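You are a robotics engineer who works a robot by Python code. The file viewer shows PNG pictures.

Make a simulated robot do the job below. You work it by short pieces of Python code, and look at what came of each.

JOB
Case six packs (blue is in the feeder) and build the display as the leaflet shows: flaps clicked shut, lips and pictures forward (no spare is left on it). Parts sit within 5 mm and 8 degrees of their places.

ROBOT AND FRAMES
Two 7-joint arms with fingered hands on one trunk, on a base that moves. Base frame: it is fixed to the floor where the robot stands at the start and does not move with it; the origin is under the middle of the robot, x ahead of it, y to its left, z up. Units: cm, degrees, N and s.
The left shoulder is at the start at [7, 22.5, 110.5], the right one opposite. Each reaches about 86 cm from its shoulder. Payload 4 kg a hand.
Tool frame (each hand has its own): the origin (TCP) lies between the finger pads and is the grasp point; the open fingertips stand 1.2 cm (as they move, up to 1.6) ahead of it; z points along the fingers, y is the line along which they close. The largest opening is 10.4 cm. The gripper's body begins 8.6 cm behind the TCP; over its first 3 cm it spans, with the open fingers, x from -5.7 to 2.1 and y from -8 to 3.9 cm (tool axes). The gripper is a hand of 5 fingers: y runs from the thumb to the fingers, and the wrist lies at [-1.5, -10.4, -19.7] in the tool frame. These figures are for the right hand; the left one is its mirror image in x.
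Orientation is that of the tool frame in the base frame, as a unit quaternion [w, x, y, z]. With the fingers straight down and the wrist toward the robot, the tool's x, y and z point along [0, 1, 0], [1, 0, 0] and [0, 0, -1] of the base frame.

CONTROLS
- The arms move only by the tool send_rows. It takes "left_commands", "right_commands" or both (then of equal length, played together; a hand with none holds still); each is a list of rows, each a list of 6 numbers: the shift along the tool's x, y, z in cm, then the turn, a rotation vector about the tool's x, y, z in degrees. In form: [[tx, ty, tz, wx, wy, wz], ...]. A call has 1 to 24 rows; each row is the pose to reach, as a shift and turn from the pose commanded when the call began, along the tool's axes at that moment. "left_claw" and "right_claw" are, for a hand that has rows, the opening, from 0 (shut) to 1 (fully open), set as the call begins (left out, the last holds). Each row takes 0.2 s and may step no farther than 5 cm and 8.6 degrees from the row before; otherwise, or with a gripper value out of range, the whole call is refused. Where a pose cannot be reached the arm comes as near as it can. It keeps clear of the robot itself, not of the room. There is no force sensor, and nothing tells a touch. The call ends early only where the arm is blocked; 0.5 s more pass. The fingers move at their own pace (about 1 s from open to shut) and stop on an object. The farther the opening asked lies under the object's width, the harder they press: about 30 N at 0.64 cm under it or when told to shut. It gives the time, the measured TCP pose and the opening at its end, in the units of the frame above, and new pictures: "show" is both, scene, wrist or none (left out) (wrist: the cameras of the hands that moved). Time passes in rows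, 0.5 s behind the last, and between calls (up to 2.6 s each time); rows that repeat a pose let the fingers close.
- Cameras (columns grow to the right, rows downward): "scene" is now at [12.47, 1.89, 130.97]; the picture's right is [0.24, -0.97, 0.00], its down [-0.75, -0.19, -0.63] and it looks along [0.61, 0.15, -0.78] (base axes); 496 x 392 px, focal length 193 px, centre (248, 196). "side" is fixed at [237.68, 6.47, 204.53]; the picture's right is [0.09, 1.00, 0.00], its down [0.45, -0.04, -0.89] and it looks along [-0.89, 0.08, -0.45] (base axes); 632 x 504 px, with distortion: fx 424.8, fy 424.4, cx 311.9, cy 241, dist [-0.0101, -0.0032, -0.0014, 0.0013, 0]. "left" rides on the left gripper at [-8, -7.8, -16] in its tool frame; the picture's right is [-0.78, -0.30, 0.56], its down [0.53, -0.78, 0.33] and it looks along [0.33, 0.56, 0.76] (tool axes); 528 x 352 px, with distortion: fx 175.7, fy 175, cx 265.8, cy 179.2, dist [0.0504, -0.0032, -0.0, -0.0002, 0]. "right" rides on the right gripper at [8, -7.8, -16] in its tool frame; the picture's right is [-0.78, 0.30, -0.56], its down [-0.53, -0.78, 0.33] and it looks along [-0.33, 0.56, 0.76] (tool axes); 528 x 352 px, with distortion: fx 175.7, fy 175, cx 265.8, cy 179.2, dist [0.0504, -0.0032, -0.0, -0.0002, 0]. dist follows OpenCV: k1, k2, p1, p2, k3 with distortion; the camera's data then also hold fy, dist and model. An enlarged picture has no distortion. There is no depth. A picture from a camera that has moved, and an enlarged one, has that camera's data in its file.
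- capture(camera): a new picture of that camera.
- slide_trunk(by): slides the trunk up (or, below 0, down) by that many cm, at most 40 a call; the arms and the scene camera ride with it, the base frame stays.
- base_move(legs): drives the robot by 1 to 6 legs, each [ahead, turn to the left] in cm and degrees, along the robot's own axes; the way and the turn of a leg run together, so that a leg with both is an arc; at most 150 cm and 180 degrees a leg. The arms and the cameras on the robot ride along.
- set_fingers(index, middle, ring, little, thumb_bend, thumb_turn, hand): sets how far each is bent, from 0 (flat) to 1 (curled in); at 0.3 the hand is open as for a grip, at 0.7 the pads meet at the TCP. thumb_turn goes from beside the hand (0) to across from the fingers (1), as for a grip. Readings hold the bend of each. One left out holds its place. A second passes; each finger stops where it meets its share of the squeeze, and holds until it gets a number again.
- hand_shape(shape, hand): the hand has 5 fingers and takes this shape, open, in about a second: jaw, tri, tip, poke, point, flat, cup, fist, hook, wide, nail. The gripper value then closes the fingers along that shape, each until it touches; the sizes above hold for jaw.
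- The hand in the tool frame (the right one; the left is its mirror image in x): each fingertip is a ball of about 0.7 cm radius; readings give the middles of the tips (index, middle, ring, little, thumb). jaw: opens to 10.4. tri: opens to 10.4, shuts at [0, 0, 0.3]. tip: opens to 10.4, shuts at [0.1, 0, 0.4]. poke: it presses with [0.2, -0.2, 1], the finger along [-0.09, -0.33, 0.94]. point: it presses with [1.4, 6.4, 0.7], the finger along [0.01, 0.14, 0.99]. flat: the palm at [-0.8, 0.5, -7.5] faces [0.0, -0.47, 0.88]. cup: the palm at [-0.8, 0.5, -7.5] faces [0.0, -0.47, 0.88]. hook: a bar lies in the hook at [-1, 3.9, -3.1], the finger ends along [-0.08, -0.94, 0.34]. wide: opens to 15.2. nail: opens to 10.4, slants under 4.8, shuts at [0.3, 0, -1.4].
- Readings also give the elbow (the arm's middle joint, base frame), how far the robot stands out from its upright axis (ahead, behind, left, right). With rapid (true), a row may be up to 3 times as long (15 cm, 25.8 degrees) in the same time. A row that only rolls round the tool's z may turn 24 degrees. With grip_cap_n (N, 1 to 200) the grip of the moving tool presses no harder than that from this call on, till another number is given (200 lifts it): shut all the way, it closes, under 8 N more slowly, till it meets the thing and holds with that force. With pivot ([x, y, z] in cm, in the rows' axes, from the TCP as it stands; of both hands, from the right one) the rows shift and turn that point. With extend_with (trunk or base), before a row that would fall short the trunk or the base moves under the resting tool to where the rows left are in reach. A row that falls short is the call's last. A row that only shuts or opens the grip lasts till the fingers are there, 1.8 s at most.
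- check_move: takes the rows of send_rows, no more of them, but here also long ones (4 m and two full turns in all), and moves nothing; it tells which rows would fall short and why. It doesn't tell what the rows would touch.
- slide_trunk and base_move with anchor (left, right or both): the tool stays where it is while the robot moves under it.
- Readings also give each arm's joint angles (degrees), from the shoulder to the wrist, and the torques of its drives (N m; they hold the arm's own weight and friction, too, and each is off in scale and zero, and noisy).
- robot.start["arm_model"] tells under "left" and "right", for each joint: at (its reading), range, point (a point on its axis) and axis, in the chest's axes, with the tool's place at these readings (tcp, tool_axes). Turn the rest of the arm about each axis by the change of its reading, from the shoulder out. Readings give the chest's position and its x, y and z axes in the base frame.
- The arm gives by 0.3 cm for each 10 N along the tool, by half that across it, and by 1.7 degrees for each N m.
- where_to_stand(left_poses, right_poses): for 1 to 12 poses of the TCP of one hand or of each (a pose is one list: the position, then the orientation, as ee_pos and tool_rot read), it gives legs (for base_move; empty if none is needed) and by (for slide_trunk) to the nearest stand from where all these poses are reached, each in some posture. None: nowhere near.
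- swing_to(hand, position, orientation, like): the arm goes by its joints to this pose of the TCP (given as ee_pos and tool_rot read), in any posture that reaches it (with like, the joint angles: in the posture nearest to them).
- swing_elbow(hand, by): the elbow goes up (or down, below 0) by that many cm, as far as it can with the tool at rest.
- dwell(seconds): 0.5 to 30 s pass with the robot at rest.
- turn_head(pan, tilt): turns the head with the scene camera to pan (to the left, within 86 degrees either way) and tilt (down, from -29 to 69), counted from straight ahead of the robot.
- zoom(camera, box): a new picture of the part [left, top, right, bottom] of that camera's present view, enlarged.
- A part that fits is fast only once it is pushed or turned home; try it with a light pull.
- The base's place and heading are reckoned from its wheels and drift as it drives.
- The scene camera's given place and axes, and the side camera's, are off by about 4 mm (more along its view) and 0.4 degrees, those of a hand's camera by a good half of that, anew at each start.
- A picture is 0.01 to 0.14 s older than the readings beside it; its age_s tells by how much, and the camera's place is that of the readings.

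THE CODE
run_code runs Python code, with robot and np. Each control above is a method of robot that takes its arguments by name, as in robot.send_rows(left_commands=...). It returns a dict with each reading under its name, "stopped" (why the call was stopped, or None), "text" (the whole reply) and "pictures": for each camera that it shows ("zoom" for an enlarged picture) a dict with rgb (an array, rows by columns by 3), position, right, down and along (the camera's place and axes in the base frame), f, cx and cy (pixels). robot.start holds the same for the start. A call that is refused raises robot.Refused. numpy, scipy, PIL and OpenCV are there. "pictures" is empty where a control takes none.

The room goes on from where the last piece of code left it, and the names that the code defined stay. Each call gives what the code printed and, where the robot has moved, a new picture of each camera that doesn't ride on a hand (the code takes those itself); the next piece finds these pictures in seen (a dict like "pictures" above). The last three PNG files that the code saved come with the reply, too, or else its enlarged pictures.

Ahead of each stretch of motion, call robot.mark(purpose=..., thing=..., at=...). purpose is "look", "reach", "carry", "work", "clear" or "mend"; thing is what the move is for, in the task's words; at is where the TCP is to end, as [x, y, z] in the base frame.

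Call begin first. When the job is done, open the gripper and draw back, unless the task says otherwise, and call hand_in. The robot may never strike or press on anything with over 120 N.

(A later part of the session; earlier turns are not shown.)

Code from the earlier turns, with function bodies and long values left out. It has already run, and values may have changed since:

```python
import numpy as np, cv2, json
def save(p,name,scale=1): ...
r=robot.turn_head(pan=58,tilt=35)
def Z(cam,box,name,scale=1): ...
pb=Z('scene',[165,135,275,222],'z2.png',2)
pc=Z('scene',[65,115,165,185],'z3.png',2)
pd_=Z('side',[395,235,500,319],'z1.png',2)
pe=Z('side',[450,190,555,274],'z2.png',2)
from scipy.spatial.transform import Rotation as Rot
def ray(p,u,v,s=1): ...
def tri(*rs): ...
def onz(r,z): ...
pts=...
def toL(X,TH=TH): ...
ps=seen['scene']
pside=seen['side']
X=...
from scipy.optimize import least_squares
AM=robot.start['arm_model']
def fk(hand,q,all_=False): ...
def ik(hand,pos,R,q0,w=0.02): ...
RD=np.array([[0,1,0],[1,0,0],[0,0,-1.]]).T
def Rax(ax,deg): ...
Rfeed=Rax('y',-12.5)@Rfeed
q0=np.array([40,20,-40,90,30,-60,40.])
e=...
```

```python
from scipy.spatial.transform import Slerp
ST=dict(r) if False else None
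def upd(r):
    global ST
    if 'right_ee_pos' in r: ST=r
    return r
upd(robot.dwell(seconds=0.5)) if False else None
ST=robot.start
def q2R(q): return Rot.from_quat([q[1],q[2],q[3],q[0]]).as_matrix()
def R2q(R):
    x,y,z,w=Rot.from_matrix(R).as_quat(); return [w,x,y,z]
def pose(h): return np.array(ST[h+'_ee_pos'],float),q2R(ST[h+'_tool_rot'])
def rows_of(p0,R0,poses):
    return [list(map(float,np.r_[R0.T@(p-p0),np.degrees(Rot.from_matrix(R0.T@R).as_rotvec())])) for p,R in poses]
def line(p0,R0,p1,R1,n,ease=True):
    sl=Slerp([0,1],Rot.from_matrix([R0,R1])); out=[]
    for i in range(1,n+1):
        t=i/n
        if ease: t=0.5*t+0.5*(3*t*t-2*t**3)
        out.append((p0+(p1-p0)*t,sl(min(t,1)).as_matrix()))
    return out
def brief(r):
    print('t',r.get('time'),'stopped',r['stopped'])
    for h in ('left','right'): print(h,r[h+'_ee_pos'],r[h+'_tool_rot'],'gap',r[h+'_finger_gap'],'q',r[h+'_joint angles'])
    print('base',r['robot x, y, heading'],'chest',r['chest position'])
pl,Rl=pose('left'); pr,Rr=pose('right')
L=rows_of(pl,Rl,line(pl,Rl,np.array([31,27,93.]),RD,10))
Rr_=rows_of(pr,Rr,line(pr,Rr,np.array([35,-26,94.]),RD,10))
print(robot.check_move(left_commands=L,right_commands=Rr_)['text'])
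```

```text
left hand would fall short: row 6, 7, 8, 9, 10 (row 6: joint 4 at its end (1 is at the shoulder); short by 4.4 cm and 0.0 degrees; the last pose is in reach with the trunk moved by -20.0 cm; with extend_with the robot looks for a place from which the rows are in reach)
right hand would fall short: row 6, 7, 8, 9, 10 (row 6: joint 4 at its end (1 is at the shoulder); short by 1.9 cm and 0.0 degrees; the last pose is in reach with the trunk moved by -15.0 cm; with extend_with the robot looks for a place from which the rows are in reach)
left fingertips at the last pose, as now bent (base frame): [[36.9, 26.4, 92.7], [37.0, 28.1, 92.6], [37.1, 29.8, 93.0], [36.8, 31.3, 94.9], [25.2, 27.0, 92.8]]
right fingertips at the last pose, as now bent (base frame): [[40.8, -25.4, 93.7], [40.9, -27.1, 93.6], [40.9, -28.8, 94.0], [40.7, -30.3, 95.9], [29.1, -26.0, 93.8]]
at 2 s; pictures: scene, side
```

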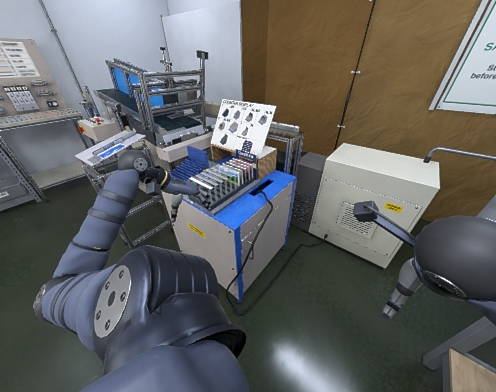

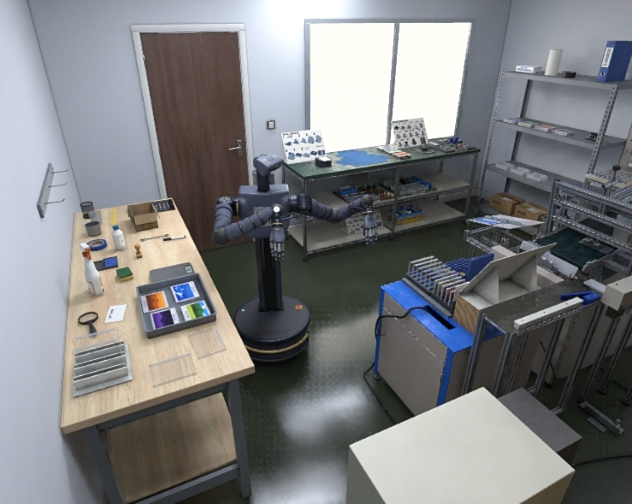

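```python
L=rows_of(pl,Rl,line(pl,Rl,np.array([42,29,91.]),RD,11))
Rr_=rows_of(pr,Rr,line(pr,Rr,np.array([42,-29,91.]),RD,11))
c=robot.check_move(left_commands=L,right_commands=Rr_)['text']; print(c)
def toW(X,TH=TH):
    X=np.array(X,float); c,s=np.cos(TH),np.sin(TH); return np.array([c*X[0]-s*X[1],s*X[0]+c*X[1],X[2]])
print(toW([17,92,0]))
# plan: turn a, straight d, arc (l, b)
def simlegs(legs,s=(0.06,0.03,0.3)):
    x,y,h=s; h=np.radians(h); out=[]
    for l,t in legs:
        for i in range(40):
            h+=np.radians(t)/80; x+=l/40*np.cos(h); y+=l/40*np.sin(h); h+=np.radians(t)/80
            out.append((x,y,np.degrees(h)))
    return np.array(out)
tg=toW([17,92,0])
f=lambda z: simlegs([[0,z[0]],[z[1],0],[22,20-0.3-z[0]]])[-1,:2]-tg[:2]
s=least_squares(f,[105,70]); print(s.x,s.fun)
legs=[[0,float(s.x[0])],[float(s.x[1]),0],[22,float(20-0.3-s.x[0])]]
tr=simlegs(legs)
for x,y,h in tr[79::5]:
    Rz=Rax('z',h); b=np.array([x,y,0]); print(toL(b),round(h),toL(b+Rz@[48,29,104]),toL(b+Rz@[48,-29,104]))
```

```text
every row is in reach
left fingertips at the last pose, as now bent (base frame): [[47.9, 28.4, 90.7], [48.0, 30.1, 90.6], [48.1, 31.8, 91.0], [47.8, 33.3, 92.9], [36.2, 29.0, 90.8]]
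right fingertips at the last pose, as now bent (base frame): [[47.8, -28.4, 90.7], [47.9, -30.1, 90.6], [47.9, -31.8, 91.0], [47.7, -33.3, 92.9], [36.1, -29.0, 90.8]]
[-15.49  92.27   0.  ]
[107.77  78.2 ] [ 0. -0.]
[ 2.7  78.17  0.  ] 108 [-24.67 127.12 104.  ] [ 33.29 125.17 104.  ]
[ 3.05 80.89  0.  ] 97 [-14.47 134.16 104.  ] [ 42.06 121.18 104.  ]
[ 3.92 83.5   0.  ] 86 [ -3.1  139.13 104.  ] [ 49.9 115.6 104. ]
[ 5.27 85.89  0.  ] 75 [  9.   141.84 104.  ] [ 56.54 108.61 104.  ]
[ 7.05 87.98  0.  ] 64 [ 21.4  142.19 104.  ] [ 61.72 100.49 104.  ]
[ 9.2  89.69  0.  ] 53 [ 33.64 140.16 104.  ] [ 65.25  91.54 104.  ]
[11.63 90.96  0.  ] 42 [ 45.26 135.84 104.  ] [ 67.01  82.07 104.  ]
[14.27 91.74  0.  ] 31 [ 55.85 129.37 104.  ] [ 66.92  72.44 104.  ]
[17. 92.  0.] 20 [ 65. 121. 104.] [ 65.  63. 104.]
at 2 s; pictures: scene, side
```

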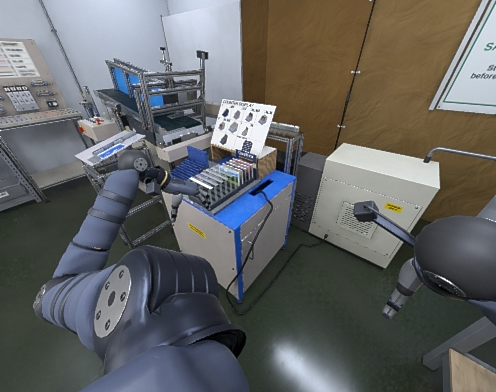

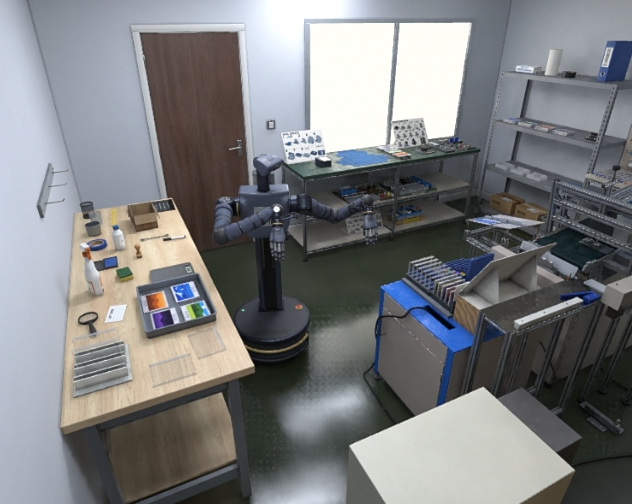

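```python
robot.mark(purpose='reach',thing='cases in the rack',at=[42,-29,104])
upd(robot.slide_trunk(by=13))
r=upd(robot.send_rows(left_commands=L,right_commands=Rr_)); brief(r); print(r['left_elbow'],r['right_elbow'],r['stands out'])
```

```text
t 6.3 stopped None
left [42.14, 28.83, 104.17] [-0.001, 0.707, 0.707, 0.001] gap 10.34 q [-38.2, 101.0, 36.6, 139.6, 60.3, -63.7, 66.3]
right [41.93, -28.86, 103.89] [-0.001, 0.707, 0.708, 0.001] gap 10.37 q [86.2, 83.6, -85.0, 139.9, 58.9, -71.4, 61.2]
base [0.06, 0.03, 0.3] chest [-0.01, -0.12, 123.19]
[12.98, 54.65, 128.05] [12.54, -55.24, 122.88] [49.7, 27.0, 61.9, 61.8]
at 6 s; pictures: scene, side
```

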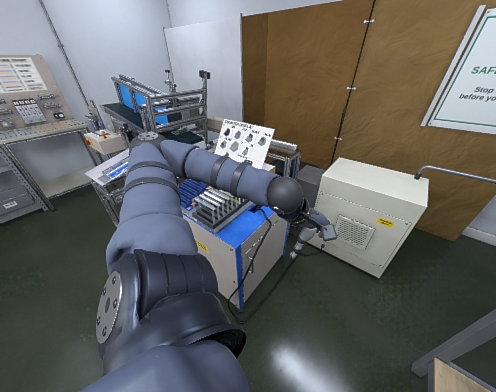

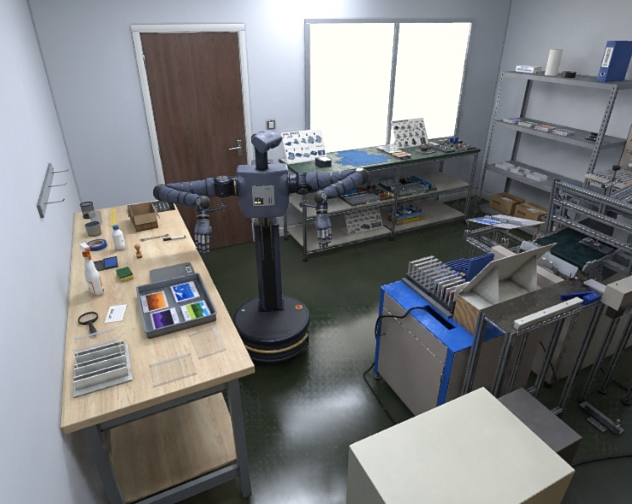

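```python
robot.mark(purpose='reach',thing='cases in the rack',at=list(map(float,toW([59,63,104]))))
r=upd(robot.base_move(legs=legs)); brief(r)
r=upd(robot.turn_head(pan=0,tilt=50)); 
save(r['pictures']['scene'],'s.png',2); print({k:v for k,v in r['pictures']['scene'].items() if k!='rgb'})
```

```text
t 18.9 stopped None
left [15.06, 133.21, 104.18] [0.0, 0.585, 0.811, 0.0] gap 10.34 q [-38.1, 100.8, 36.4, 139.6, 60.1, -63.6, 66.1]
right [33.02, 78.26, 103.98] [0.0, 0.585, 0.811, 0.0] gap 10.37 q [86.2, 83.6, -84.8, 139.9, 58.9, -71.5, 61.3]
base [-15.77, 92.43, 18.3] chest [-15.83, 92.42, 123.16]
{'position': array([ -3.69,  96.51, 143.81]), 'right': array([ 0.32, -0.95,  0.  ]), 'down': array([-0.73, -0.24, -0.64]), 'along': array([ 0.61,  0.2 , -0.77]), 'f': 192.7, 'cx': 248.0, 'cy': 196.0, 'age_s': 0.036}
at 21 s; pictures: scene, side, s.png
```

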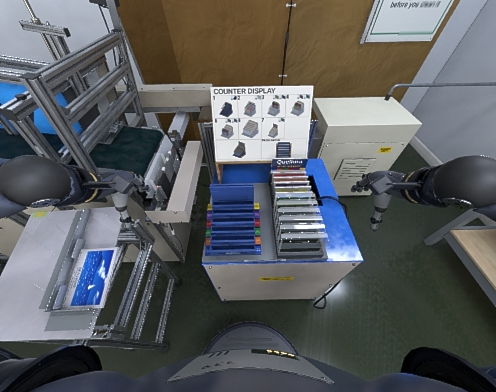

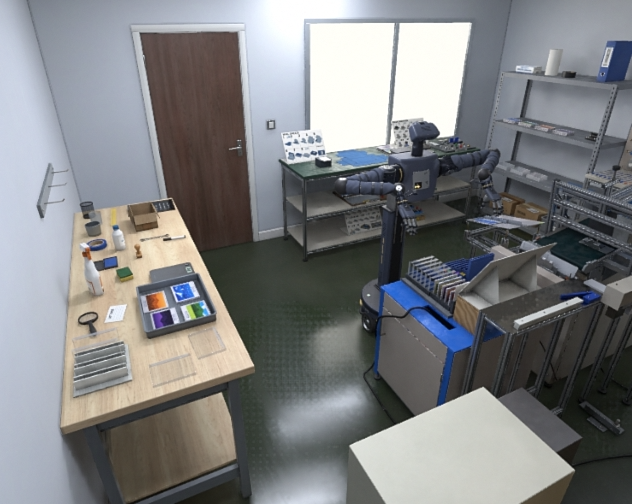

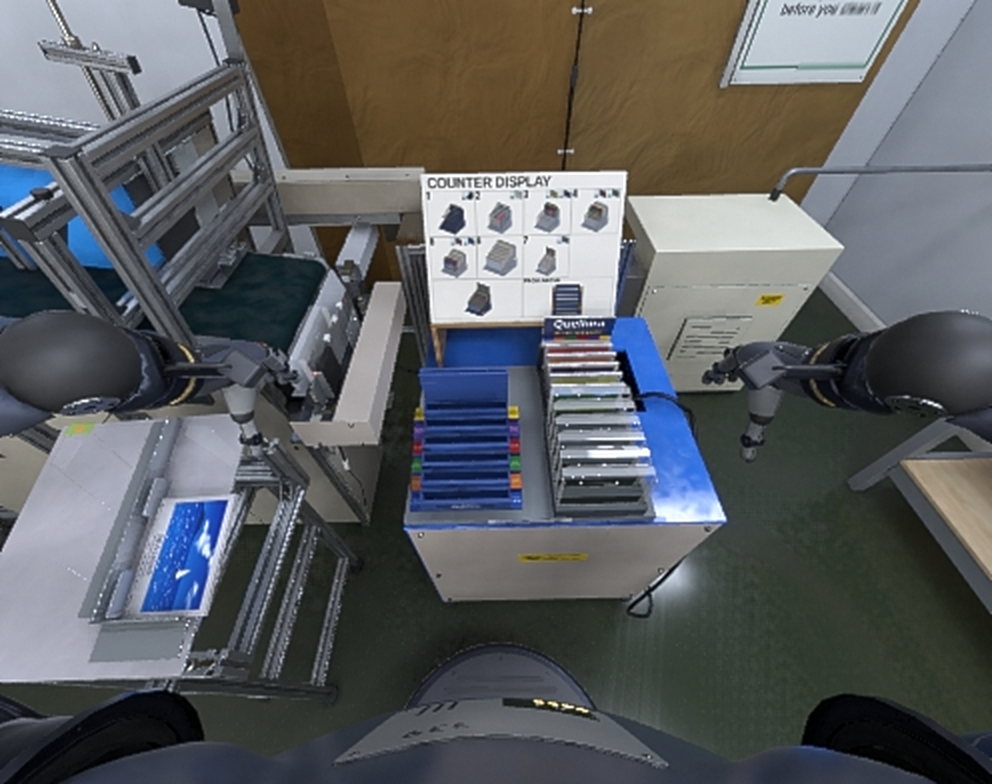

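```python
A1=Z('scene',[208,84,316,169],'z1.png',2.4)
A2=Z('scene',[190,180,290,262],'z2.png',2.4)
A3=Z('scene',[255,190,345,262],'z3.png',2.4)
```

```text
at 21 s; pictures: z1.png, z2.png, z3.png
```

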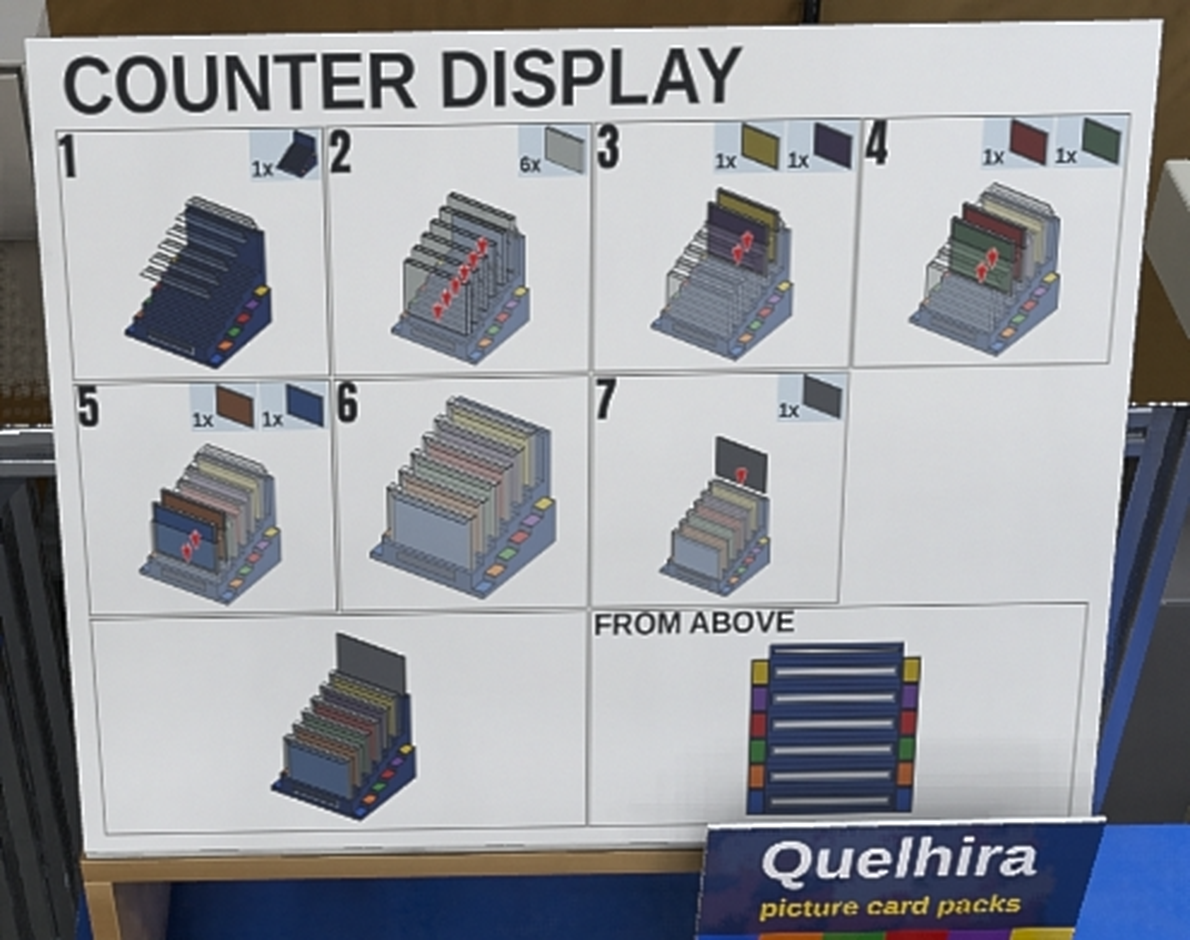

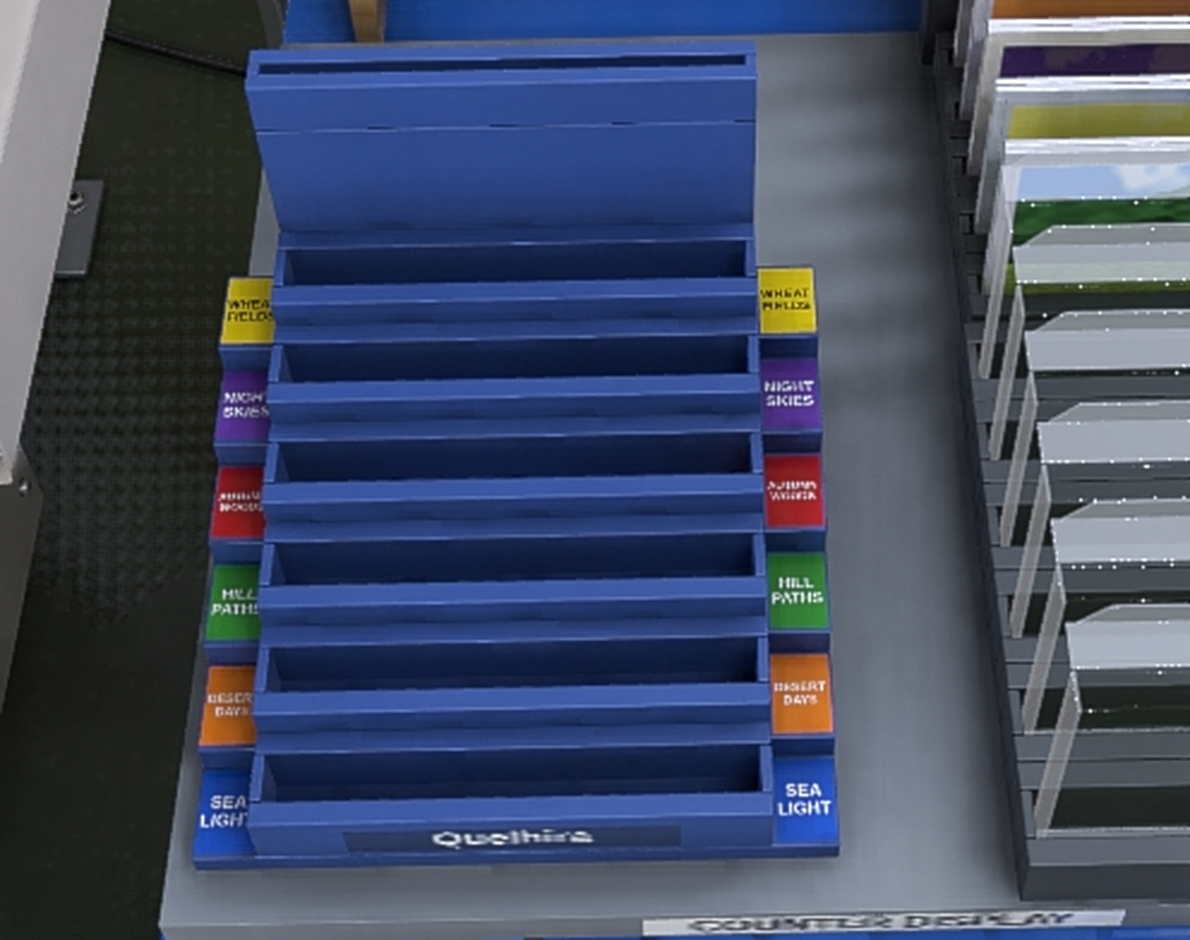

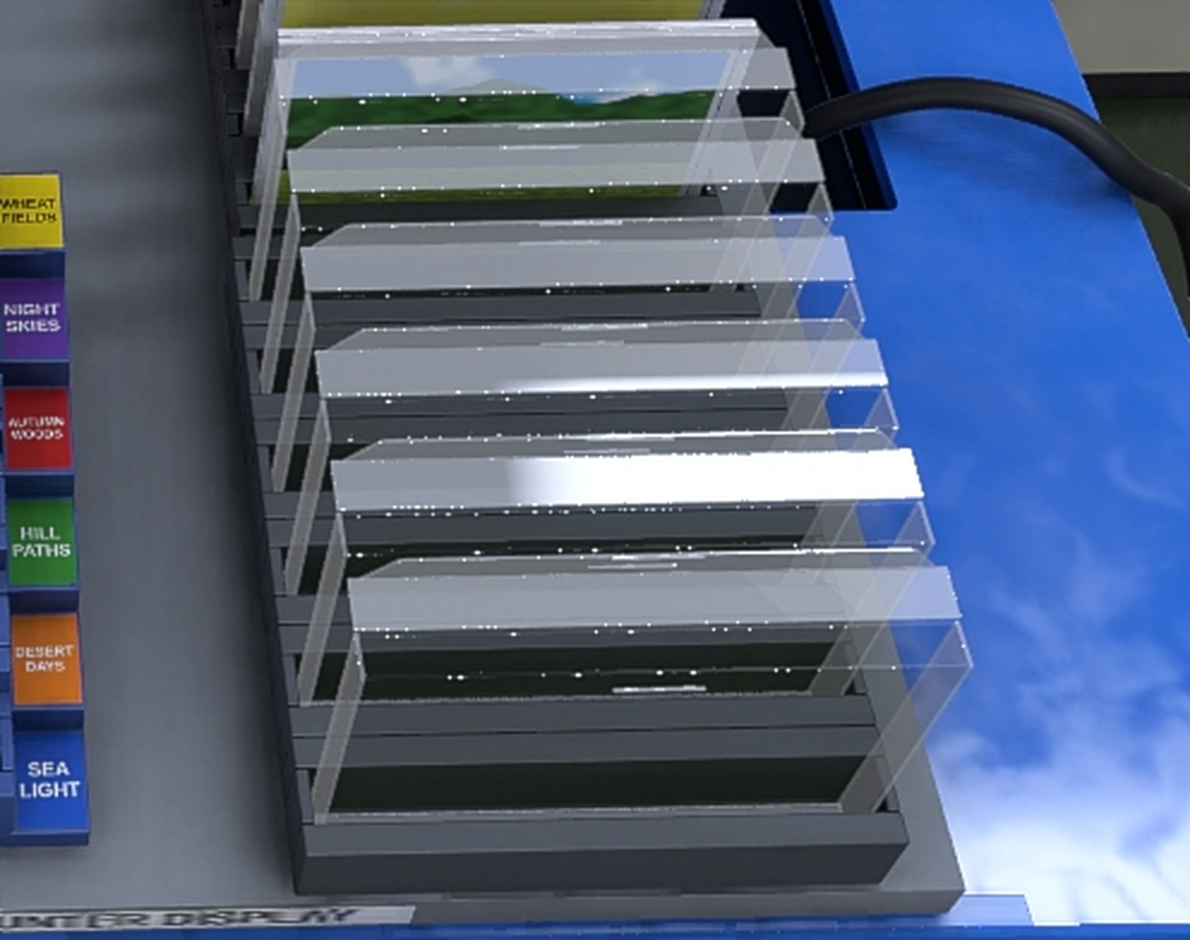

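```python
cr=robot.capture(camera='right')['pictures']['right']; save(cr,'z1.png',2)
cl=robot.capture(camera='left')['pictures']['left']; save(cl,'z2.png',2)
A4=Z('scene',[255,150,338,216],'z3.png',2.4)
print({k:v for k,v in cr.items() if k!='rgb'})
```

```text
{'position': array([ 23.11,  83.53, 119.93]), 'right': array([ 0.53, -0.64,  0.56]), 'down': array([-0.57, -0.75, -0.33]), 'along': array([ 0.63, -0.14, -0.76]), 'f': 175.7, 'cx': 265.8, 'cy': 179.2, 'fy': 175.0, 'dist': array([ 0.05, -0.  , -0.  , -0.  ,  0.  ]), 'model': 'radial', 'age_s': 0.041}
at 21 s; pictures: z1.png, z2.png, z3.png
```

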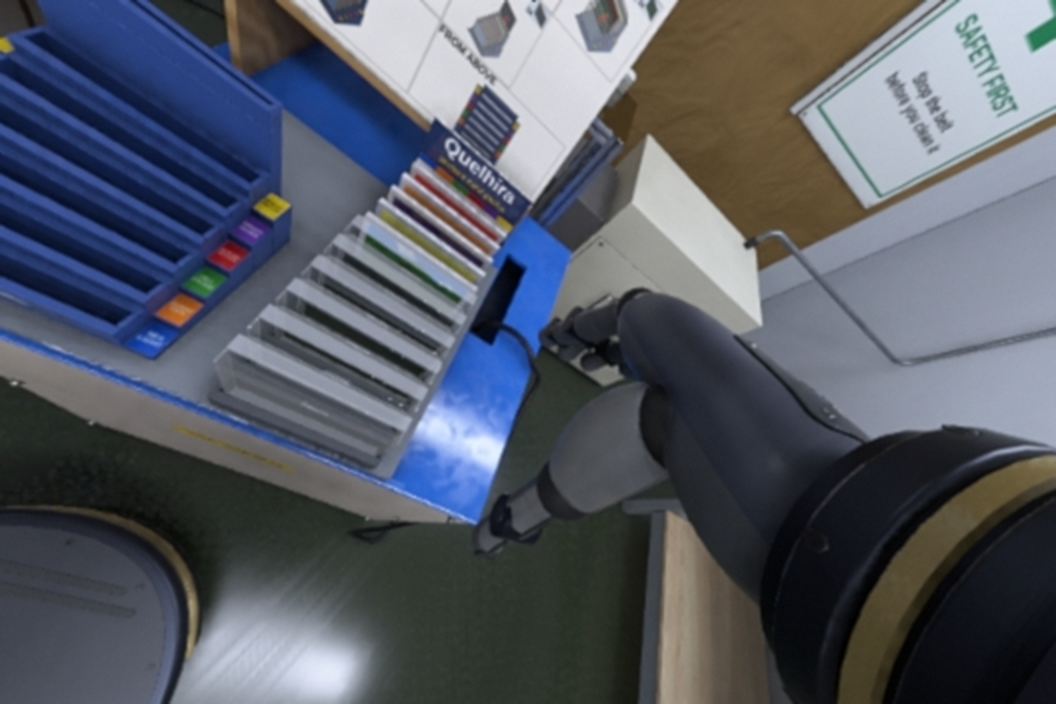

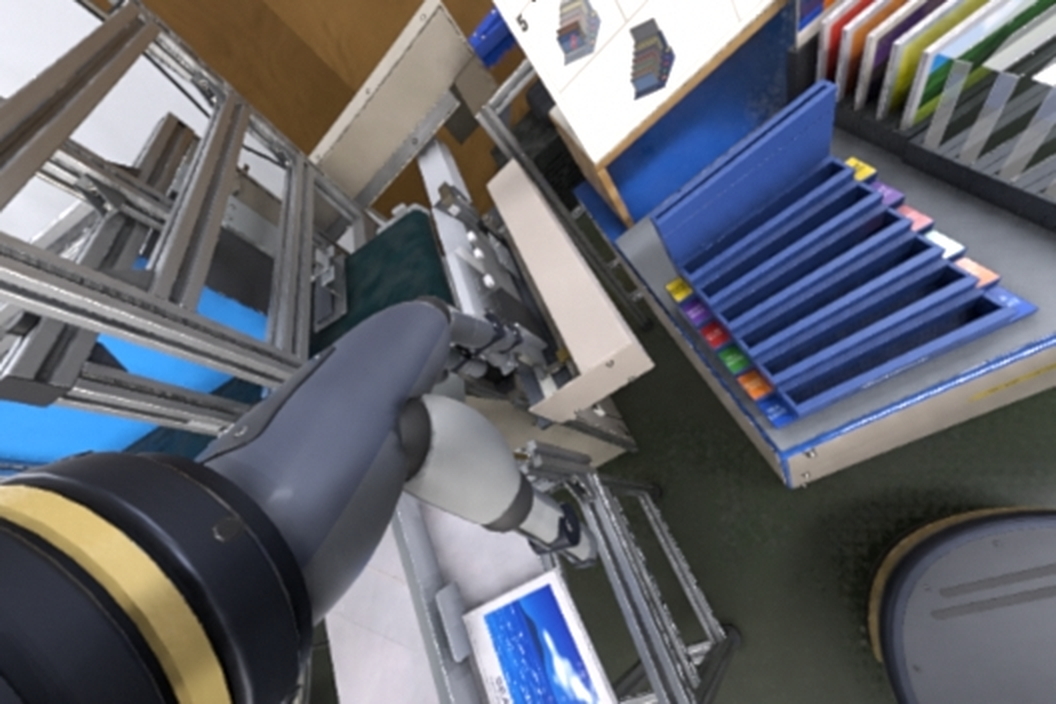

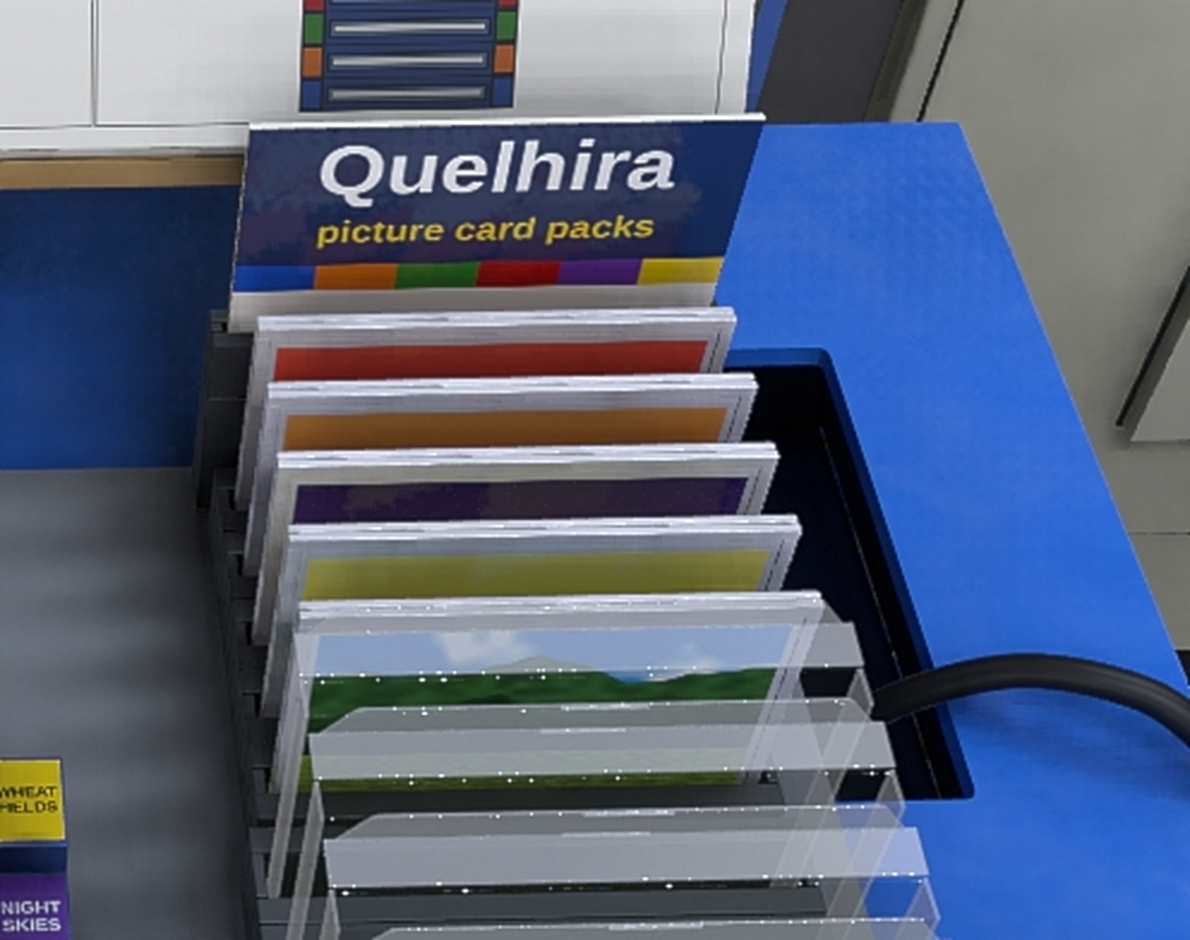

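```python
B1=Z('right',[95,115,255,240],'z1.png',2.4)
B2=Z('right',[20,50,180,190],'z2.png',2.4)
B3=Z('left',[315,30,528,220],'z3.png',2.4)
print(B1['rgb'].shape,B1['f'],B1['cx'],B1['cy'],B1['along'])
```

```text
(354, 528, 3) 499.1 511.9 181.6 [ 0.63 -0.14 -0.76]
at 21 s; pictures: z1.png, z2.png, z3.png
```

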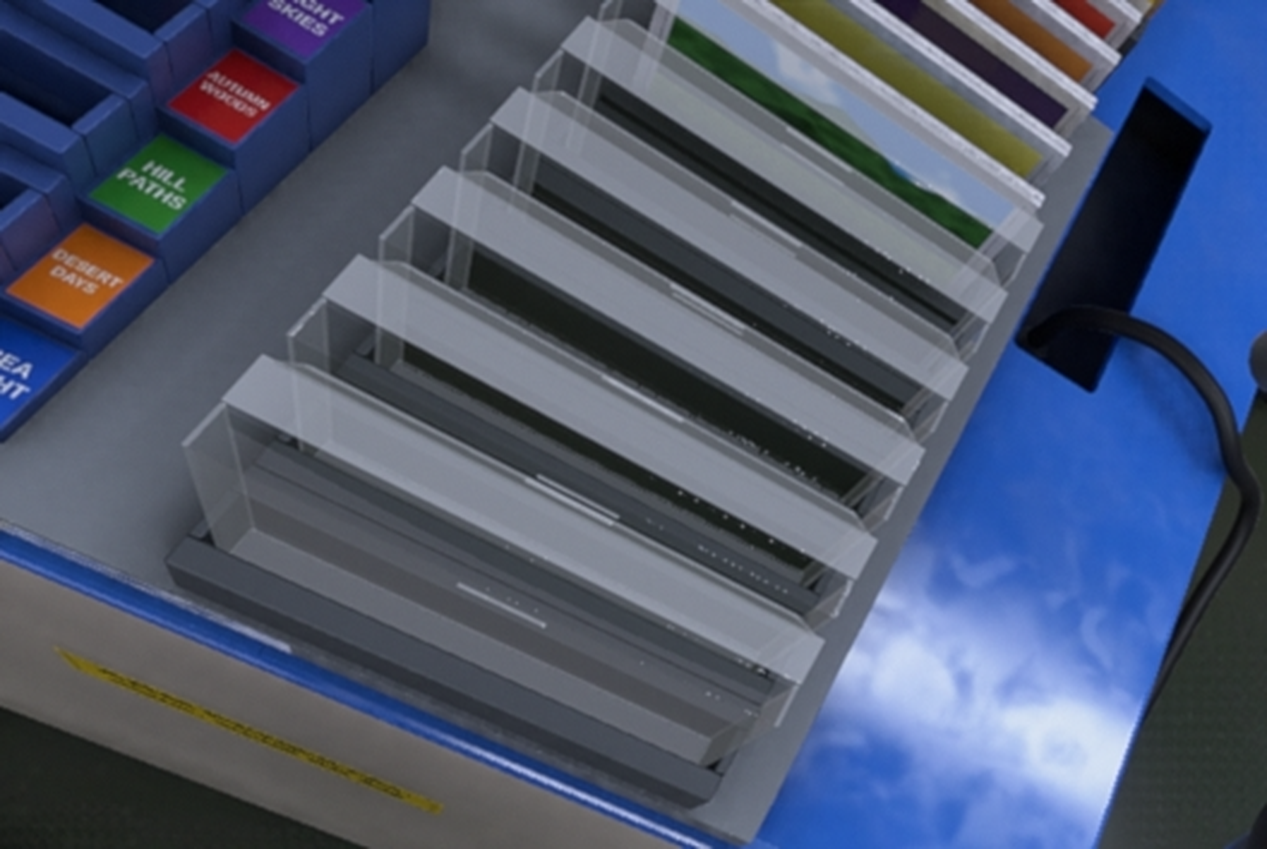

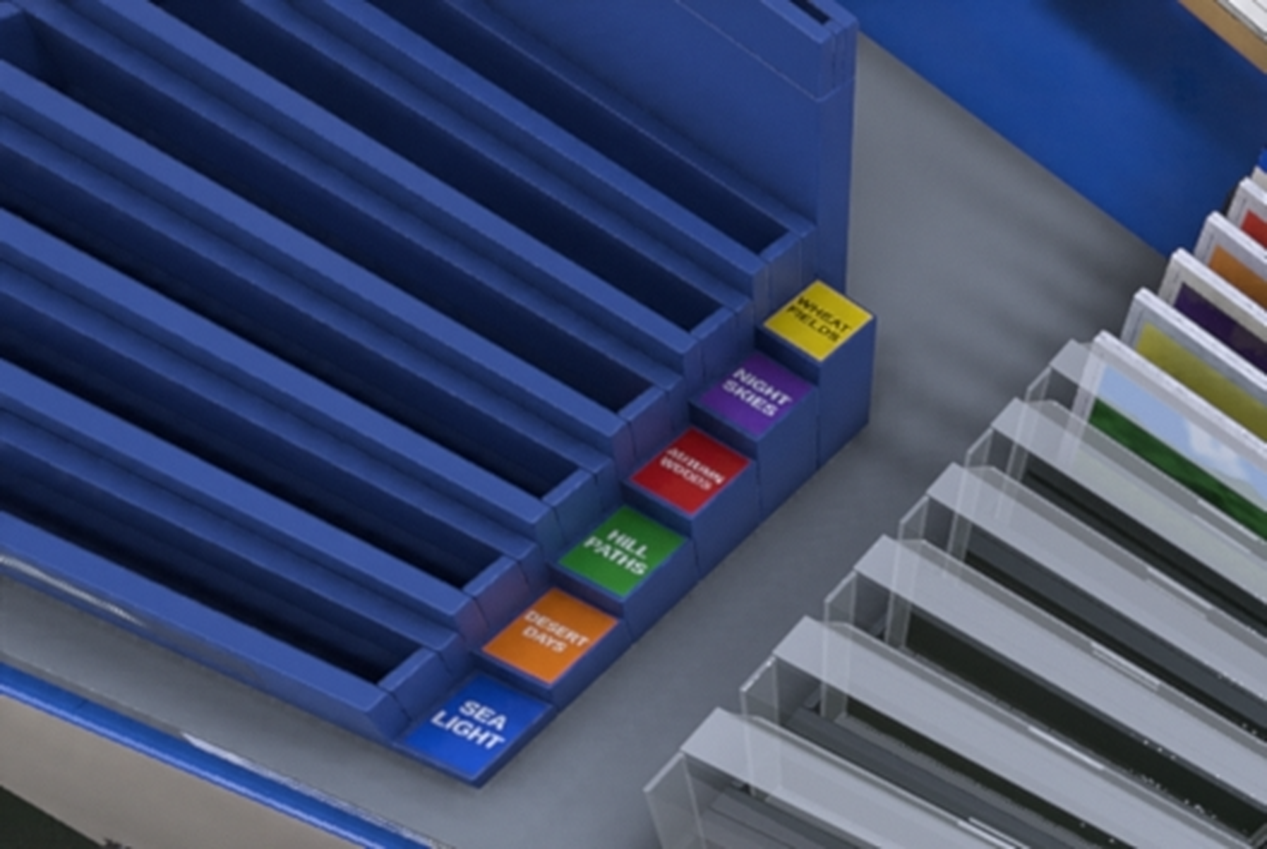

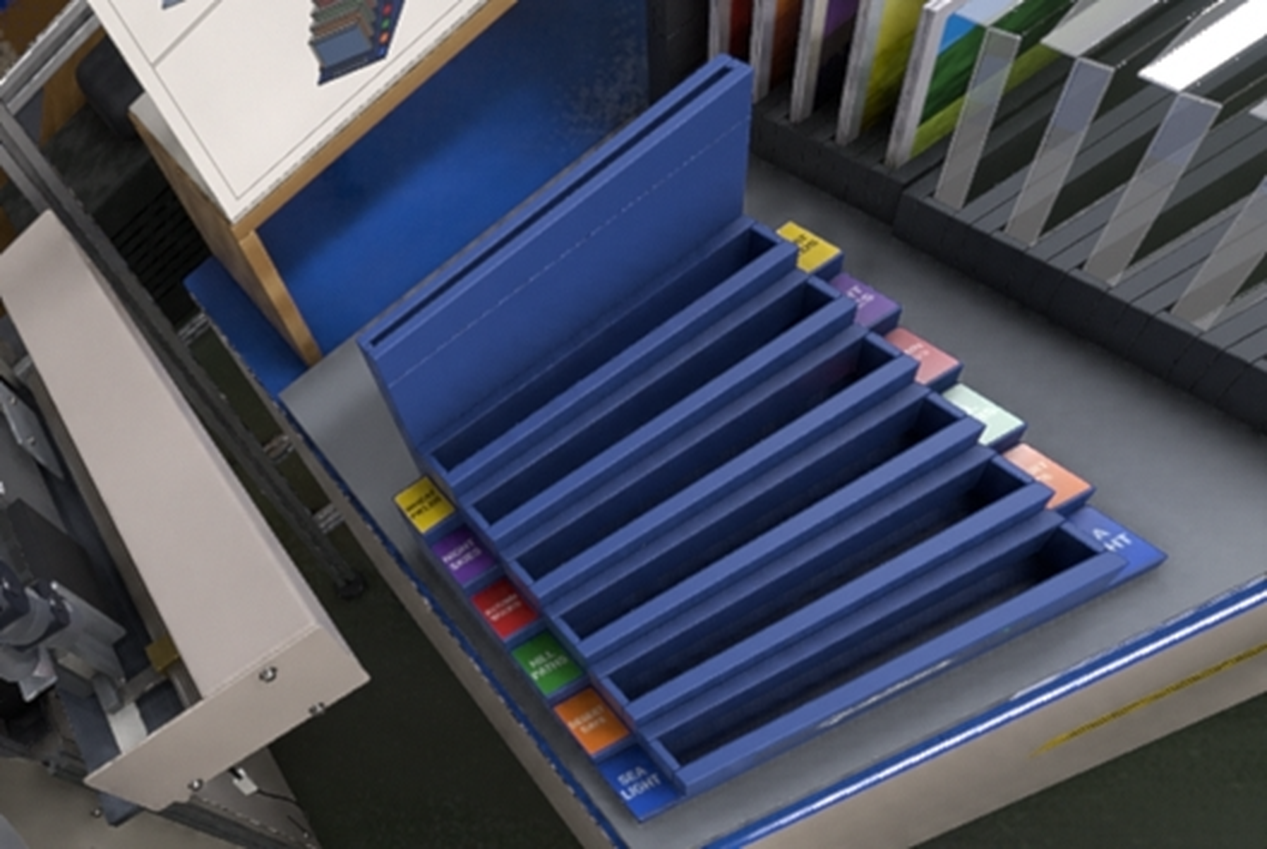

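```python
def meta(p,cam):
    m={k:(np.array(v,float) if k in('position','right','down','along') else v) for k,v in p.items() if k!='rgb'}; m['cam']=cam; m['rgb']=p['rgb']; return m
for p,c in [(A1,'scene'),(A2,'scene'),(A3,'scene'),(A4,'scene'),(B1,'right'),(B2,'right'),(B3,'left'),(pd_,'side'),(pe,'side'),(cr,'right'),(cl,'left')]: p['cam']=c
CAL={c:np.zeros(6) for c in ('scene','left','right','side')}
SIG={'scene':(0.4,0.4),'left':(0.24,0.24),'right':(0.24,0.24),'side':(3,2)}
def campose(p,cal=None):
    d=(cal or CAL)[p['cam']]
    R=np.array([p['right'],p['down'],p['along']],float).T
    U,_,Vt=np.linalg.svd(R); R=U@Vt
    return np.array(p['position'],float)+R@d[:3], R@Rot.from_rotvec(np.radians(d[3:])).as_matrix()
def proj(p,X,cal=None,s=1):
    o,R=campose(p,cal); c=(np.atleast_2d(X)-o)@R; x=c[:,0]/c[:,2]; y=c[:,1]/c[:,2]
    if p.get('dist') is not None:
        k1,k2,p1,p2,k3=p['dist']; r2=x*x+y*y; k=1+k1*r2+k2*r2*r2
        x,y=x*k+2*p1*x*y+p2*(r2+2*x*x), y*k+p1*(r2+2*y*y)+2*p2*x*y
    return np.c_[(p['f']*x+p['cx']+.5)*s-.5,(p.get('fy',p['f'])*y+p['cy']+.5)*s-.5]
G=dict(psi=20.,u0=61.,v0=96.6,pitch=3.2,rise=1.2,z0=76.,hw=8.,hd=0.8,zl=74.3,lvi=8.4,lvo=10.3,lu=1.2,wz=90.4,wf=78.5,wb=80,ww=8.4,
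       cu0=60.5,cv0=71.2,cp=3.2,cz=85.2,chw=7.8,chd=0.6,fu=2.0,fz=85.5,pu0=81.,pp=3.,pz=84.5,phw=7.5,phd=0.35,pv0=71.2,hu=96.,hz=89.7,hhw=7.8,hv0=71.2)
def L2W(X,g=None):
    g=g or G; return np.asarray(X,float)@Rax('z',g['psi']).T
def W2L(X,g=None):
    g=g or G; return np.asarray(X,float)@Rax('z',g['psi'])
SF={'F':-1,'B':1,'L':1,'R':-1}
def mp(key,g):
    t=key[0]
    if t=='pk': _,i,c=key; return [g['u0']+i*g['pitch']+SF[c[0]]*g['hd'],g['v0']+SF[c[1]]*g['hw'],g['z0']+i*g['rise']]
    if t=='lab': _,i,side,c=key; return [g['u0']+i*g['pitch']+SF[c[0]]*g['lu'],g['v0']+SF[side]*g['lv'+c[1]],g['zl']+i*g['rise']]
    if t=='wall': c=key[1]; return [g['wf'] if c[0]=='F' else g['wb'],g['v0']+SF[c[1]]*g['ww'],g['wz']]
    if t=='case': _,i,c=key; return [g['cu0']+i*g['cp']+SF[c[0]]*g['chd'],g['cv0']+SF[c[1]]*g['chw'],g['cz']]
    if t=='flap': _,i,c=key; return [g['cu0']+i*g['cp']+g['fu'],g['cv0']+SF[c]*g['chw'],g['fz']]
    if t=='pack': _,i,c=key; return [g['pu0']+i*g['pp']+SF[c[0]]*g['phd'],g['pv0']+SF[c[1]]*g['phw'],g['pz']]
    if t=='head': return [g['hu'],g['hv0']+SF[key[1]]*g['hhw'],g['hz']]
OBS=[]
def ob(p,s,key,u,v): OBS.append((p,s,key,u,v))
for i,cs in {5:[(758,268),(813,267),(816,332),(760,333)],4:[(761,359),(818,358),(821,428),(763,429)],3:[(764,455),(821,454),(824,526),(766,527)],2:[(768,553),(826,552),(829,627),(770,628)],1:[(771,655),(829,654),(832,732),(773,733)]}.items():
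    for c,uv in zip(['Bi','Bo','Fo','Fi'],cs): ob(A2,2.4,('lab',i,'R',c),*uv)
for i,cs in {5:[(818,281),(873,318),(820,361),(765,324)],1:[(552,588),(616,620),(550,684),(483,650)],2:[(626,506),(685,540),(622,597),(560,562)],3:[(693,428),(750,463),(691,515),(631,479)]}.items():
    for c,uv in zip(['Bi','Bo','Fo','Fi'],cs): ob(B2,2.4,('lab',i,'R',c),*uv)
for k,uv in {('lab',5,'L','Bo'):(228,279),('lab',5,'L','Fo'):(221,343),('lab',1,'L','Bo'):(208,667),('lab',1,'L','Fo'):(199,744),('wall','BL'):(249,50),('wall','BR'):(755,42),('wall','FR'):(756,77),('wall','FL'):(246,85),
 ('pk',0,'FL'):(263,801),('pk',0,'FR'):(761,792),('pk',0,'BR'):(759,746),('pk',0,'BL'):(266,756),('pk',5,'FL'):(286,286),('pk',5,'FR'):(745,278),('pk',5,'BR'):(744,240),('pk',5,'BL'):(289,248)}.items(): ob(A2,2.4,k,*uv)
for k,uv in {('pk',0,'FR'):(378,684),('pk',0,'BR'):(422,647),('pk',5,'FR'):(756,256),('pk',5,'BR'):(789,229),('wall','FR'):(823,43),('wall','BR'):(857,20),
 ('case',0,'FL'):(644,791),('case',0,'BL'):(682,749),('flap',0,'L'):(719,708),('case',1,'FL'):(740,690),('case',1,'BL'):(774,652),('flap',1,'L'):(807,616),('case',4,'FL'):(966,453),('case',4,'BL'):(992,425),('flap',4,'L'):(1016,398),('case',5,'FL'):(1026,390),('flap',5,'L'):(1073,339),
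 ('pack',0,'BL'):(1104,331),('pack',1,'BL'):(1144,288),('pack',2,'BL'):(1181,249),('pack',3,'BL'):(1216,211)}.items(): ob(B2,2.4,k,*uv)
for k,uv in {('pk',0,'FL'):(680,766),('pk',0,'BL'):(657,736),('pk',0,'BR'):(1060,526),('pk',0,'FR'):(1098,552),('pk',5,'FL'):(447,471),('pk',5,'BL'):(432,453),('pk',5,'BR'):(753,224),('pk',5,'FR'):(778,242),
 ('wall','BL'):(357,339),('wall','FL'):(372,359),('wall','BR'):(721,53),('wall','FR'):(752,68),('lab',1,'L','Fo'):(597,759),('lab',1,'L','Bo'):(557,707),('lab',5,'L','Bo'):(394,497),('lab',5,'L','Fo'):(421,532),
 ('lab',5,'R','Bo'):(790,222),('lab',5,'R','Fo'):(839,251),('lab',1,'R','Bo'):(1029,445),('lab',1,'R','Fo'):(1091,486),('case',5,'FL'):(1021,35),('case',5,'BL'):(987,26),('case',4,'FL'):(1115,68),('case',4,'BL'):(1077,56),('case',3,'FL'):(1222,105),('case',3,'BL'):(1178,91),('flap',3,'L'):(1139,76),('flap',4,'L'):(1041,42)}.items(): ob(B3,2.4,k,*uv)
for k,uv in {('case',0,'FL'):(183,443),('case',0,'BL'):(224,401),('flap',0,'L'):(262,355),('flap',0,'R'):(823,638),('case',0,'BR'):(801,683),('case',0,'FR'):(779,725),('flap',1,'R'):(876,541),('case',1,'BR'):(856,580),('flap',2,'R'):(923,450),('flap',3,'R'):(967,368),('flap',4,'R'):(1006,293),('flap',5,'R'):(1042,225),('flap',2,'L'):(445,166),('case',2,'FL'):(380,238),('flap',3,'L'):(521,88),('case',3,'FL'):(461,154),('pack',0,'BR'):(1045,196),('pack',1,'BR'):(1071,148),('pack',2,'BR'):(1097,101),('pack',3,'BR'):(1121,58)}.items(): ob(B1,2.4,k,*uv)
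for k,uv in {('case',0,'FL'):(363,677),('case',0,'BL'):(356,632),('flap',0,'L'):(349,578),('flap',0,'R'):(947,566),('case',0,'BR'):(961,618),('case',0,'FR'):(973,664),('flap',1,'L'):(332,461),('flap',1,'R'):(912,448),('case',1,'BR'):(924,498),('case',1,'FR'):(934,543),('flap',2,'L'):(316,351),('flap',2,'R'):(877,339),('flap',3,'L'):(302,248),('flap',3,'R'):(845,236),('flap',4,'L'):(288,151),('flap',4,'R'):(815,139),('flap',5,'R'):(786,47),('case',4,'FR'):(834,221)}.items(): ob(A3,2.4,k,*uv)
for k,uv in {('pack',0,'BL'):(299,603),('pack',0,'BR'):(820,591),('pack',1,'BL'):(289,526),('pack',1,'BR'):(797,515),('pack',2,'BL'):(278,453),('pack',2,'BR'):(775,443),('pack',3,'BL'):(268,383),('pack',3,'BR'):(753,373),('pack',4,'BL'):(257,317),('pack',4,'BR'):(732,307),('pack',4,'FR'):(736,321),('pack',3,'FR'):(757,388),('pack',2,'FR'):(779,458),('pack',1,'FR'):(801,531),('head','L'):(249,126),('head','R'):(765,117)}.items(): ob(A4,2.4,k,*uv)
for k,uv in {('wall','FR'):(889,293),('wall','BR'):(912,307),('wall','BL'):(1193,229),('wall','FL'):(1170,215),('lab',5,'R','Fo'):(773,458),('lab',5,'R','Bo'):(815,486),('lab',5,'R','Bi'):(848,476),('lab',5,'R','Fi'):(808,448),('case',0,'FR'):(173,312),('case',0,'BR'):(189,324),('flap',0,'L'):(472,261),('flap',1,'L'):(523,294),('flap',2,'L'):(573,329),('case',5,'FR'):(416,491),('case',4,'FR'):(363,455),('pack',0,'FR'):(477,540),('pack',1,'FR'):(522,573),('pack',2,'FR'):(568,606),('pack',3,'FR'):(614,640),('pack',4,'FR'):(661,677),('pack',0,'BL'):(750,469),('pack',1,'BL'):(798,501),('pack',2,'BL'):(845,532),('head','R'):(733,615),('head','L'):(890,561)}.items(): ob(pd_,2,k,*uv)
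def BA(verbose=True):
    global G,CAL
    gk=list(G); ck=list(CAL)
    def un(x): return dict(zip(gk,x[:len(gk)])),{c:x[len(gk)+6*i:len(gk)+6*i+6] for i,c in enumerate(ck)}
    groups={}
    for o in OBS: groups.setdefault(id(o[0]),[]).append(o)
    def res(x):
        g,cal=un(x); r=[]
        for os in groups.values():
            X=L2W([mp(o[2],g) for o in os],g); r.append(((proj(os[0][0],X,cal,os[0][1])-np.array([o[3:5] for o in os]))/1.5).ravel())
        for c in ck: r.append(np.r_[cal[c][:3]/SIG[c][0],cal[c][3:]/SIG[c][1]])
        return np.concatenate(r)
    x0=np.r_[[G[k] for k in gk],np.concatenate([CAL[c] for c in ck])]
    s=least_squares(res,x0,loss='soft_l1',f_scale=2.); G,CAL=un(s.x)
    sd=np.sqrt(np.diag(np.linalg.pinv(s.jac.T@s.jac)))
    if verbose:
        print({k:(round(float(G[k]),2),round(float(e),2)) for k,e in zip(gk,sd)}); print(CAL)
        r=s.fun*1.5; i=0
        for os in groups.values():
            rr=r[i:i+2*len(os)].reshape(-1,2); i+=2*len(os); print(os[0][0]['cam'],'rms',rr.std().round(2),[(o[2],e.round(0).tolist()) for o,e in zip(os,rr) if np.abs(e).max()>4])
BA()
```

```text
{'psi': (19.73, 0.16), 'u0': (60.72, 0.32), 'v0': (97.89, 0.24), 'pitch': (3.31, 0.02), 'rise': (1.19, 0.01), 'z0': (75.35, 0.37), 'hw': (8.15, 0.06), 'hd': (0.79, 0.02), 'zl': (72.83, 0.38), 'lvi': (8.72, 0.06), 'lvo': (10.71, 0.07), 'lu': (1.45, 0.01), 'wz': (88.92, 0.29), 'wf': (79.07, 0.36), 'wb': (80.65, 0.37), 'ww': (8.54, 0.06), 'cu0': (59.27, 0.31), 'cv0': (72.64, 0.25), 'cp': (3.6, 0.02), 'cz': (83.41, 0.32), 'chw': (7.94, 0.05), 'chd': (0.69, 0.01), 'fu': (2.09, 0.02), 'fz': (83.63, 0.32), 'pu0': (80.84, 0.37), 'pp': (3.0, 0.02), 'pz': (82.95, 0.33), 'phw': (7.58, 0.05), 'phd': (0.31, 0.02), 'pv0': (72.62, 0.26), 'hu': (96.12, 0.45), 'hz': (88.2, 0.31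), 'hhw': (7.96, 0.07), 'hv0': (72.6, 0.26)}
{'scene': array([-0.08,  0.13,  0.31, -0.36, -0.48,  0.15]), 'left': array([-0.07, -0.05, -0.1 ,  0.07, -0.1 ,  0.12]), 'right': array([-0.02,  0.05, -0.  , -0.11, -0.12, -0.14]), 'side': array([-0.79, -0.63, -1.85, -0.31,  0.08,  0.37])}
scene rms 1.08 []
right rms 1.02 []
left rms 1.8 [(('lab', 1, 'L', 'Fo'), [-5.0, -5.0]), (('flap', 3, 'L'), [1.0, -4.0])]
right rms 1.02 []
scene rms 1.14 []
scene rms 0.82 []
side rms 18.83 [(('wall', 'BR'), [5.0, 1.0]), (('head', 'L'), [130.0, -32.0])]
at 21 s; pictures: none, as the robot has not moved
```

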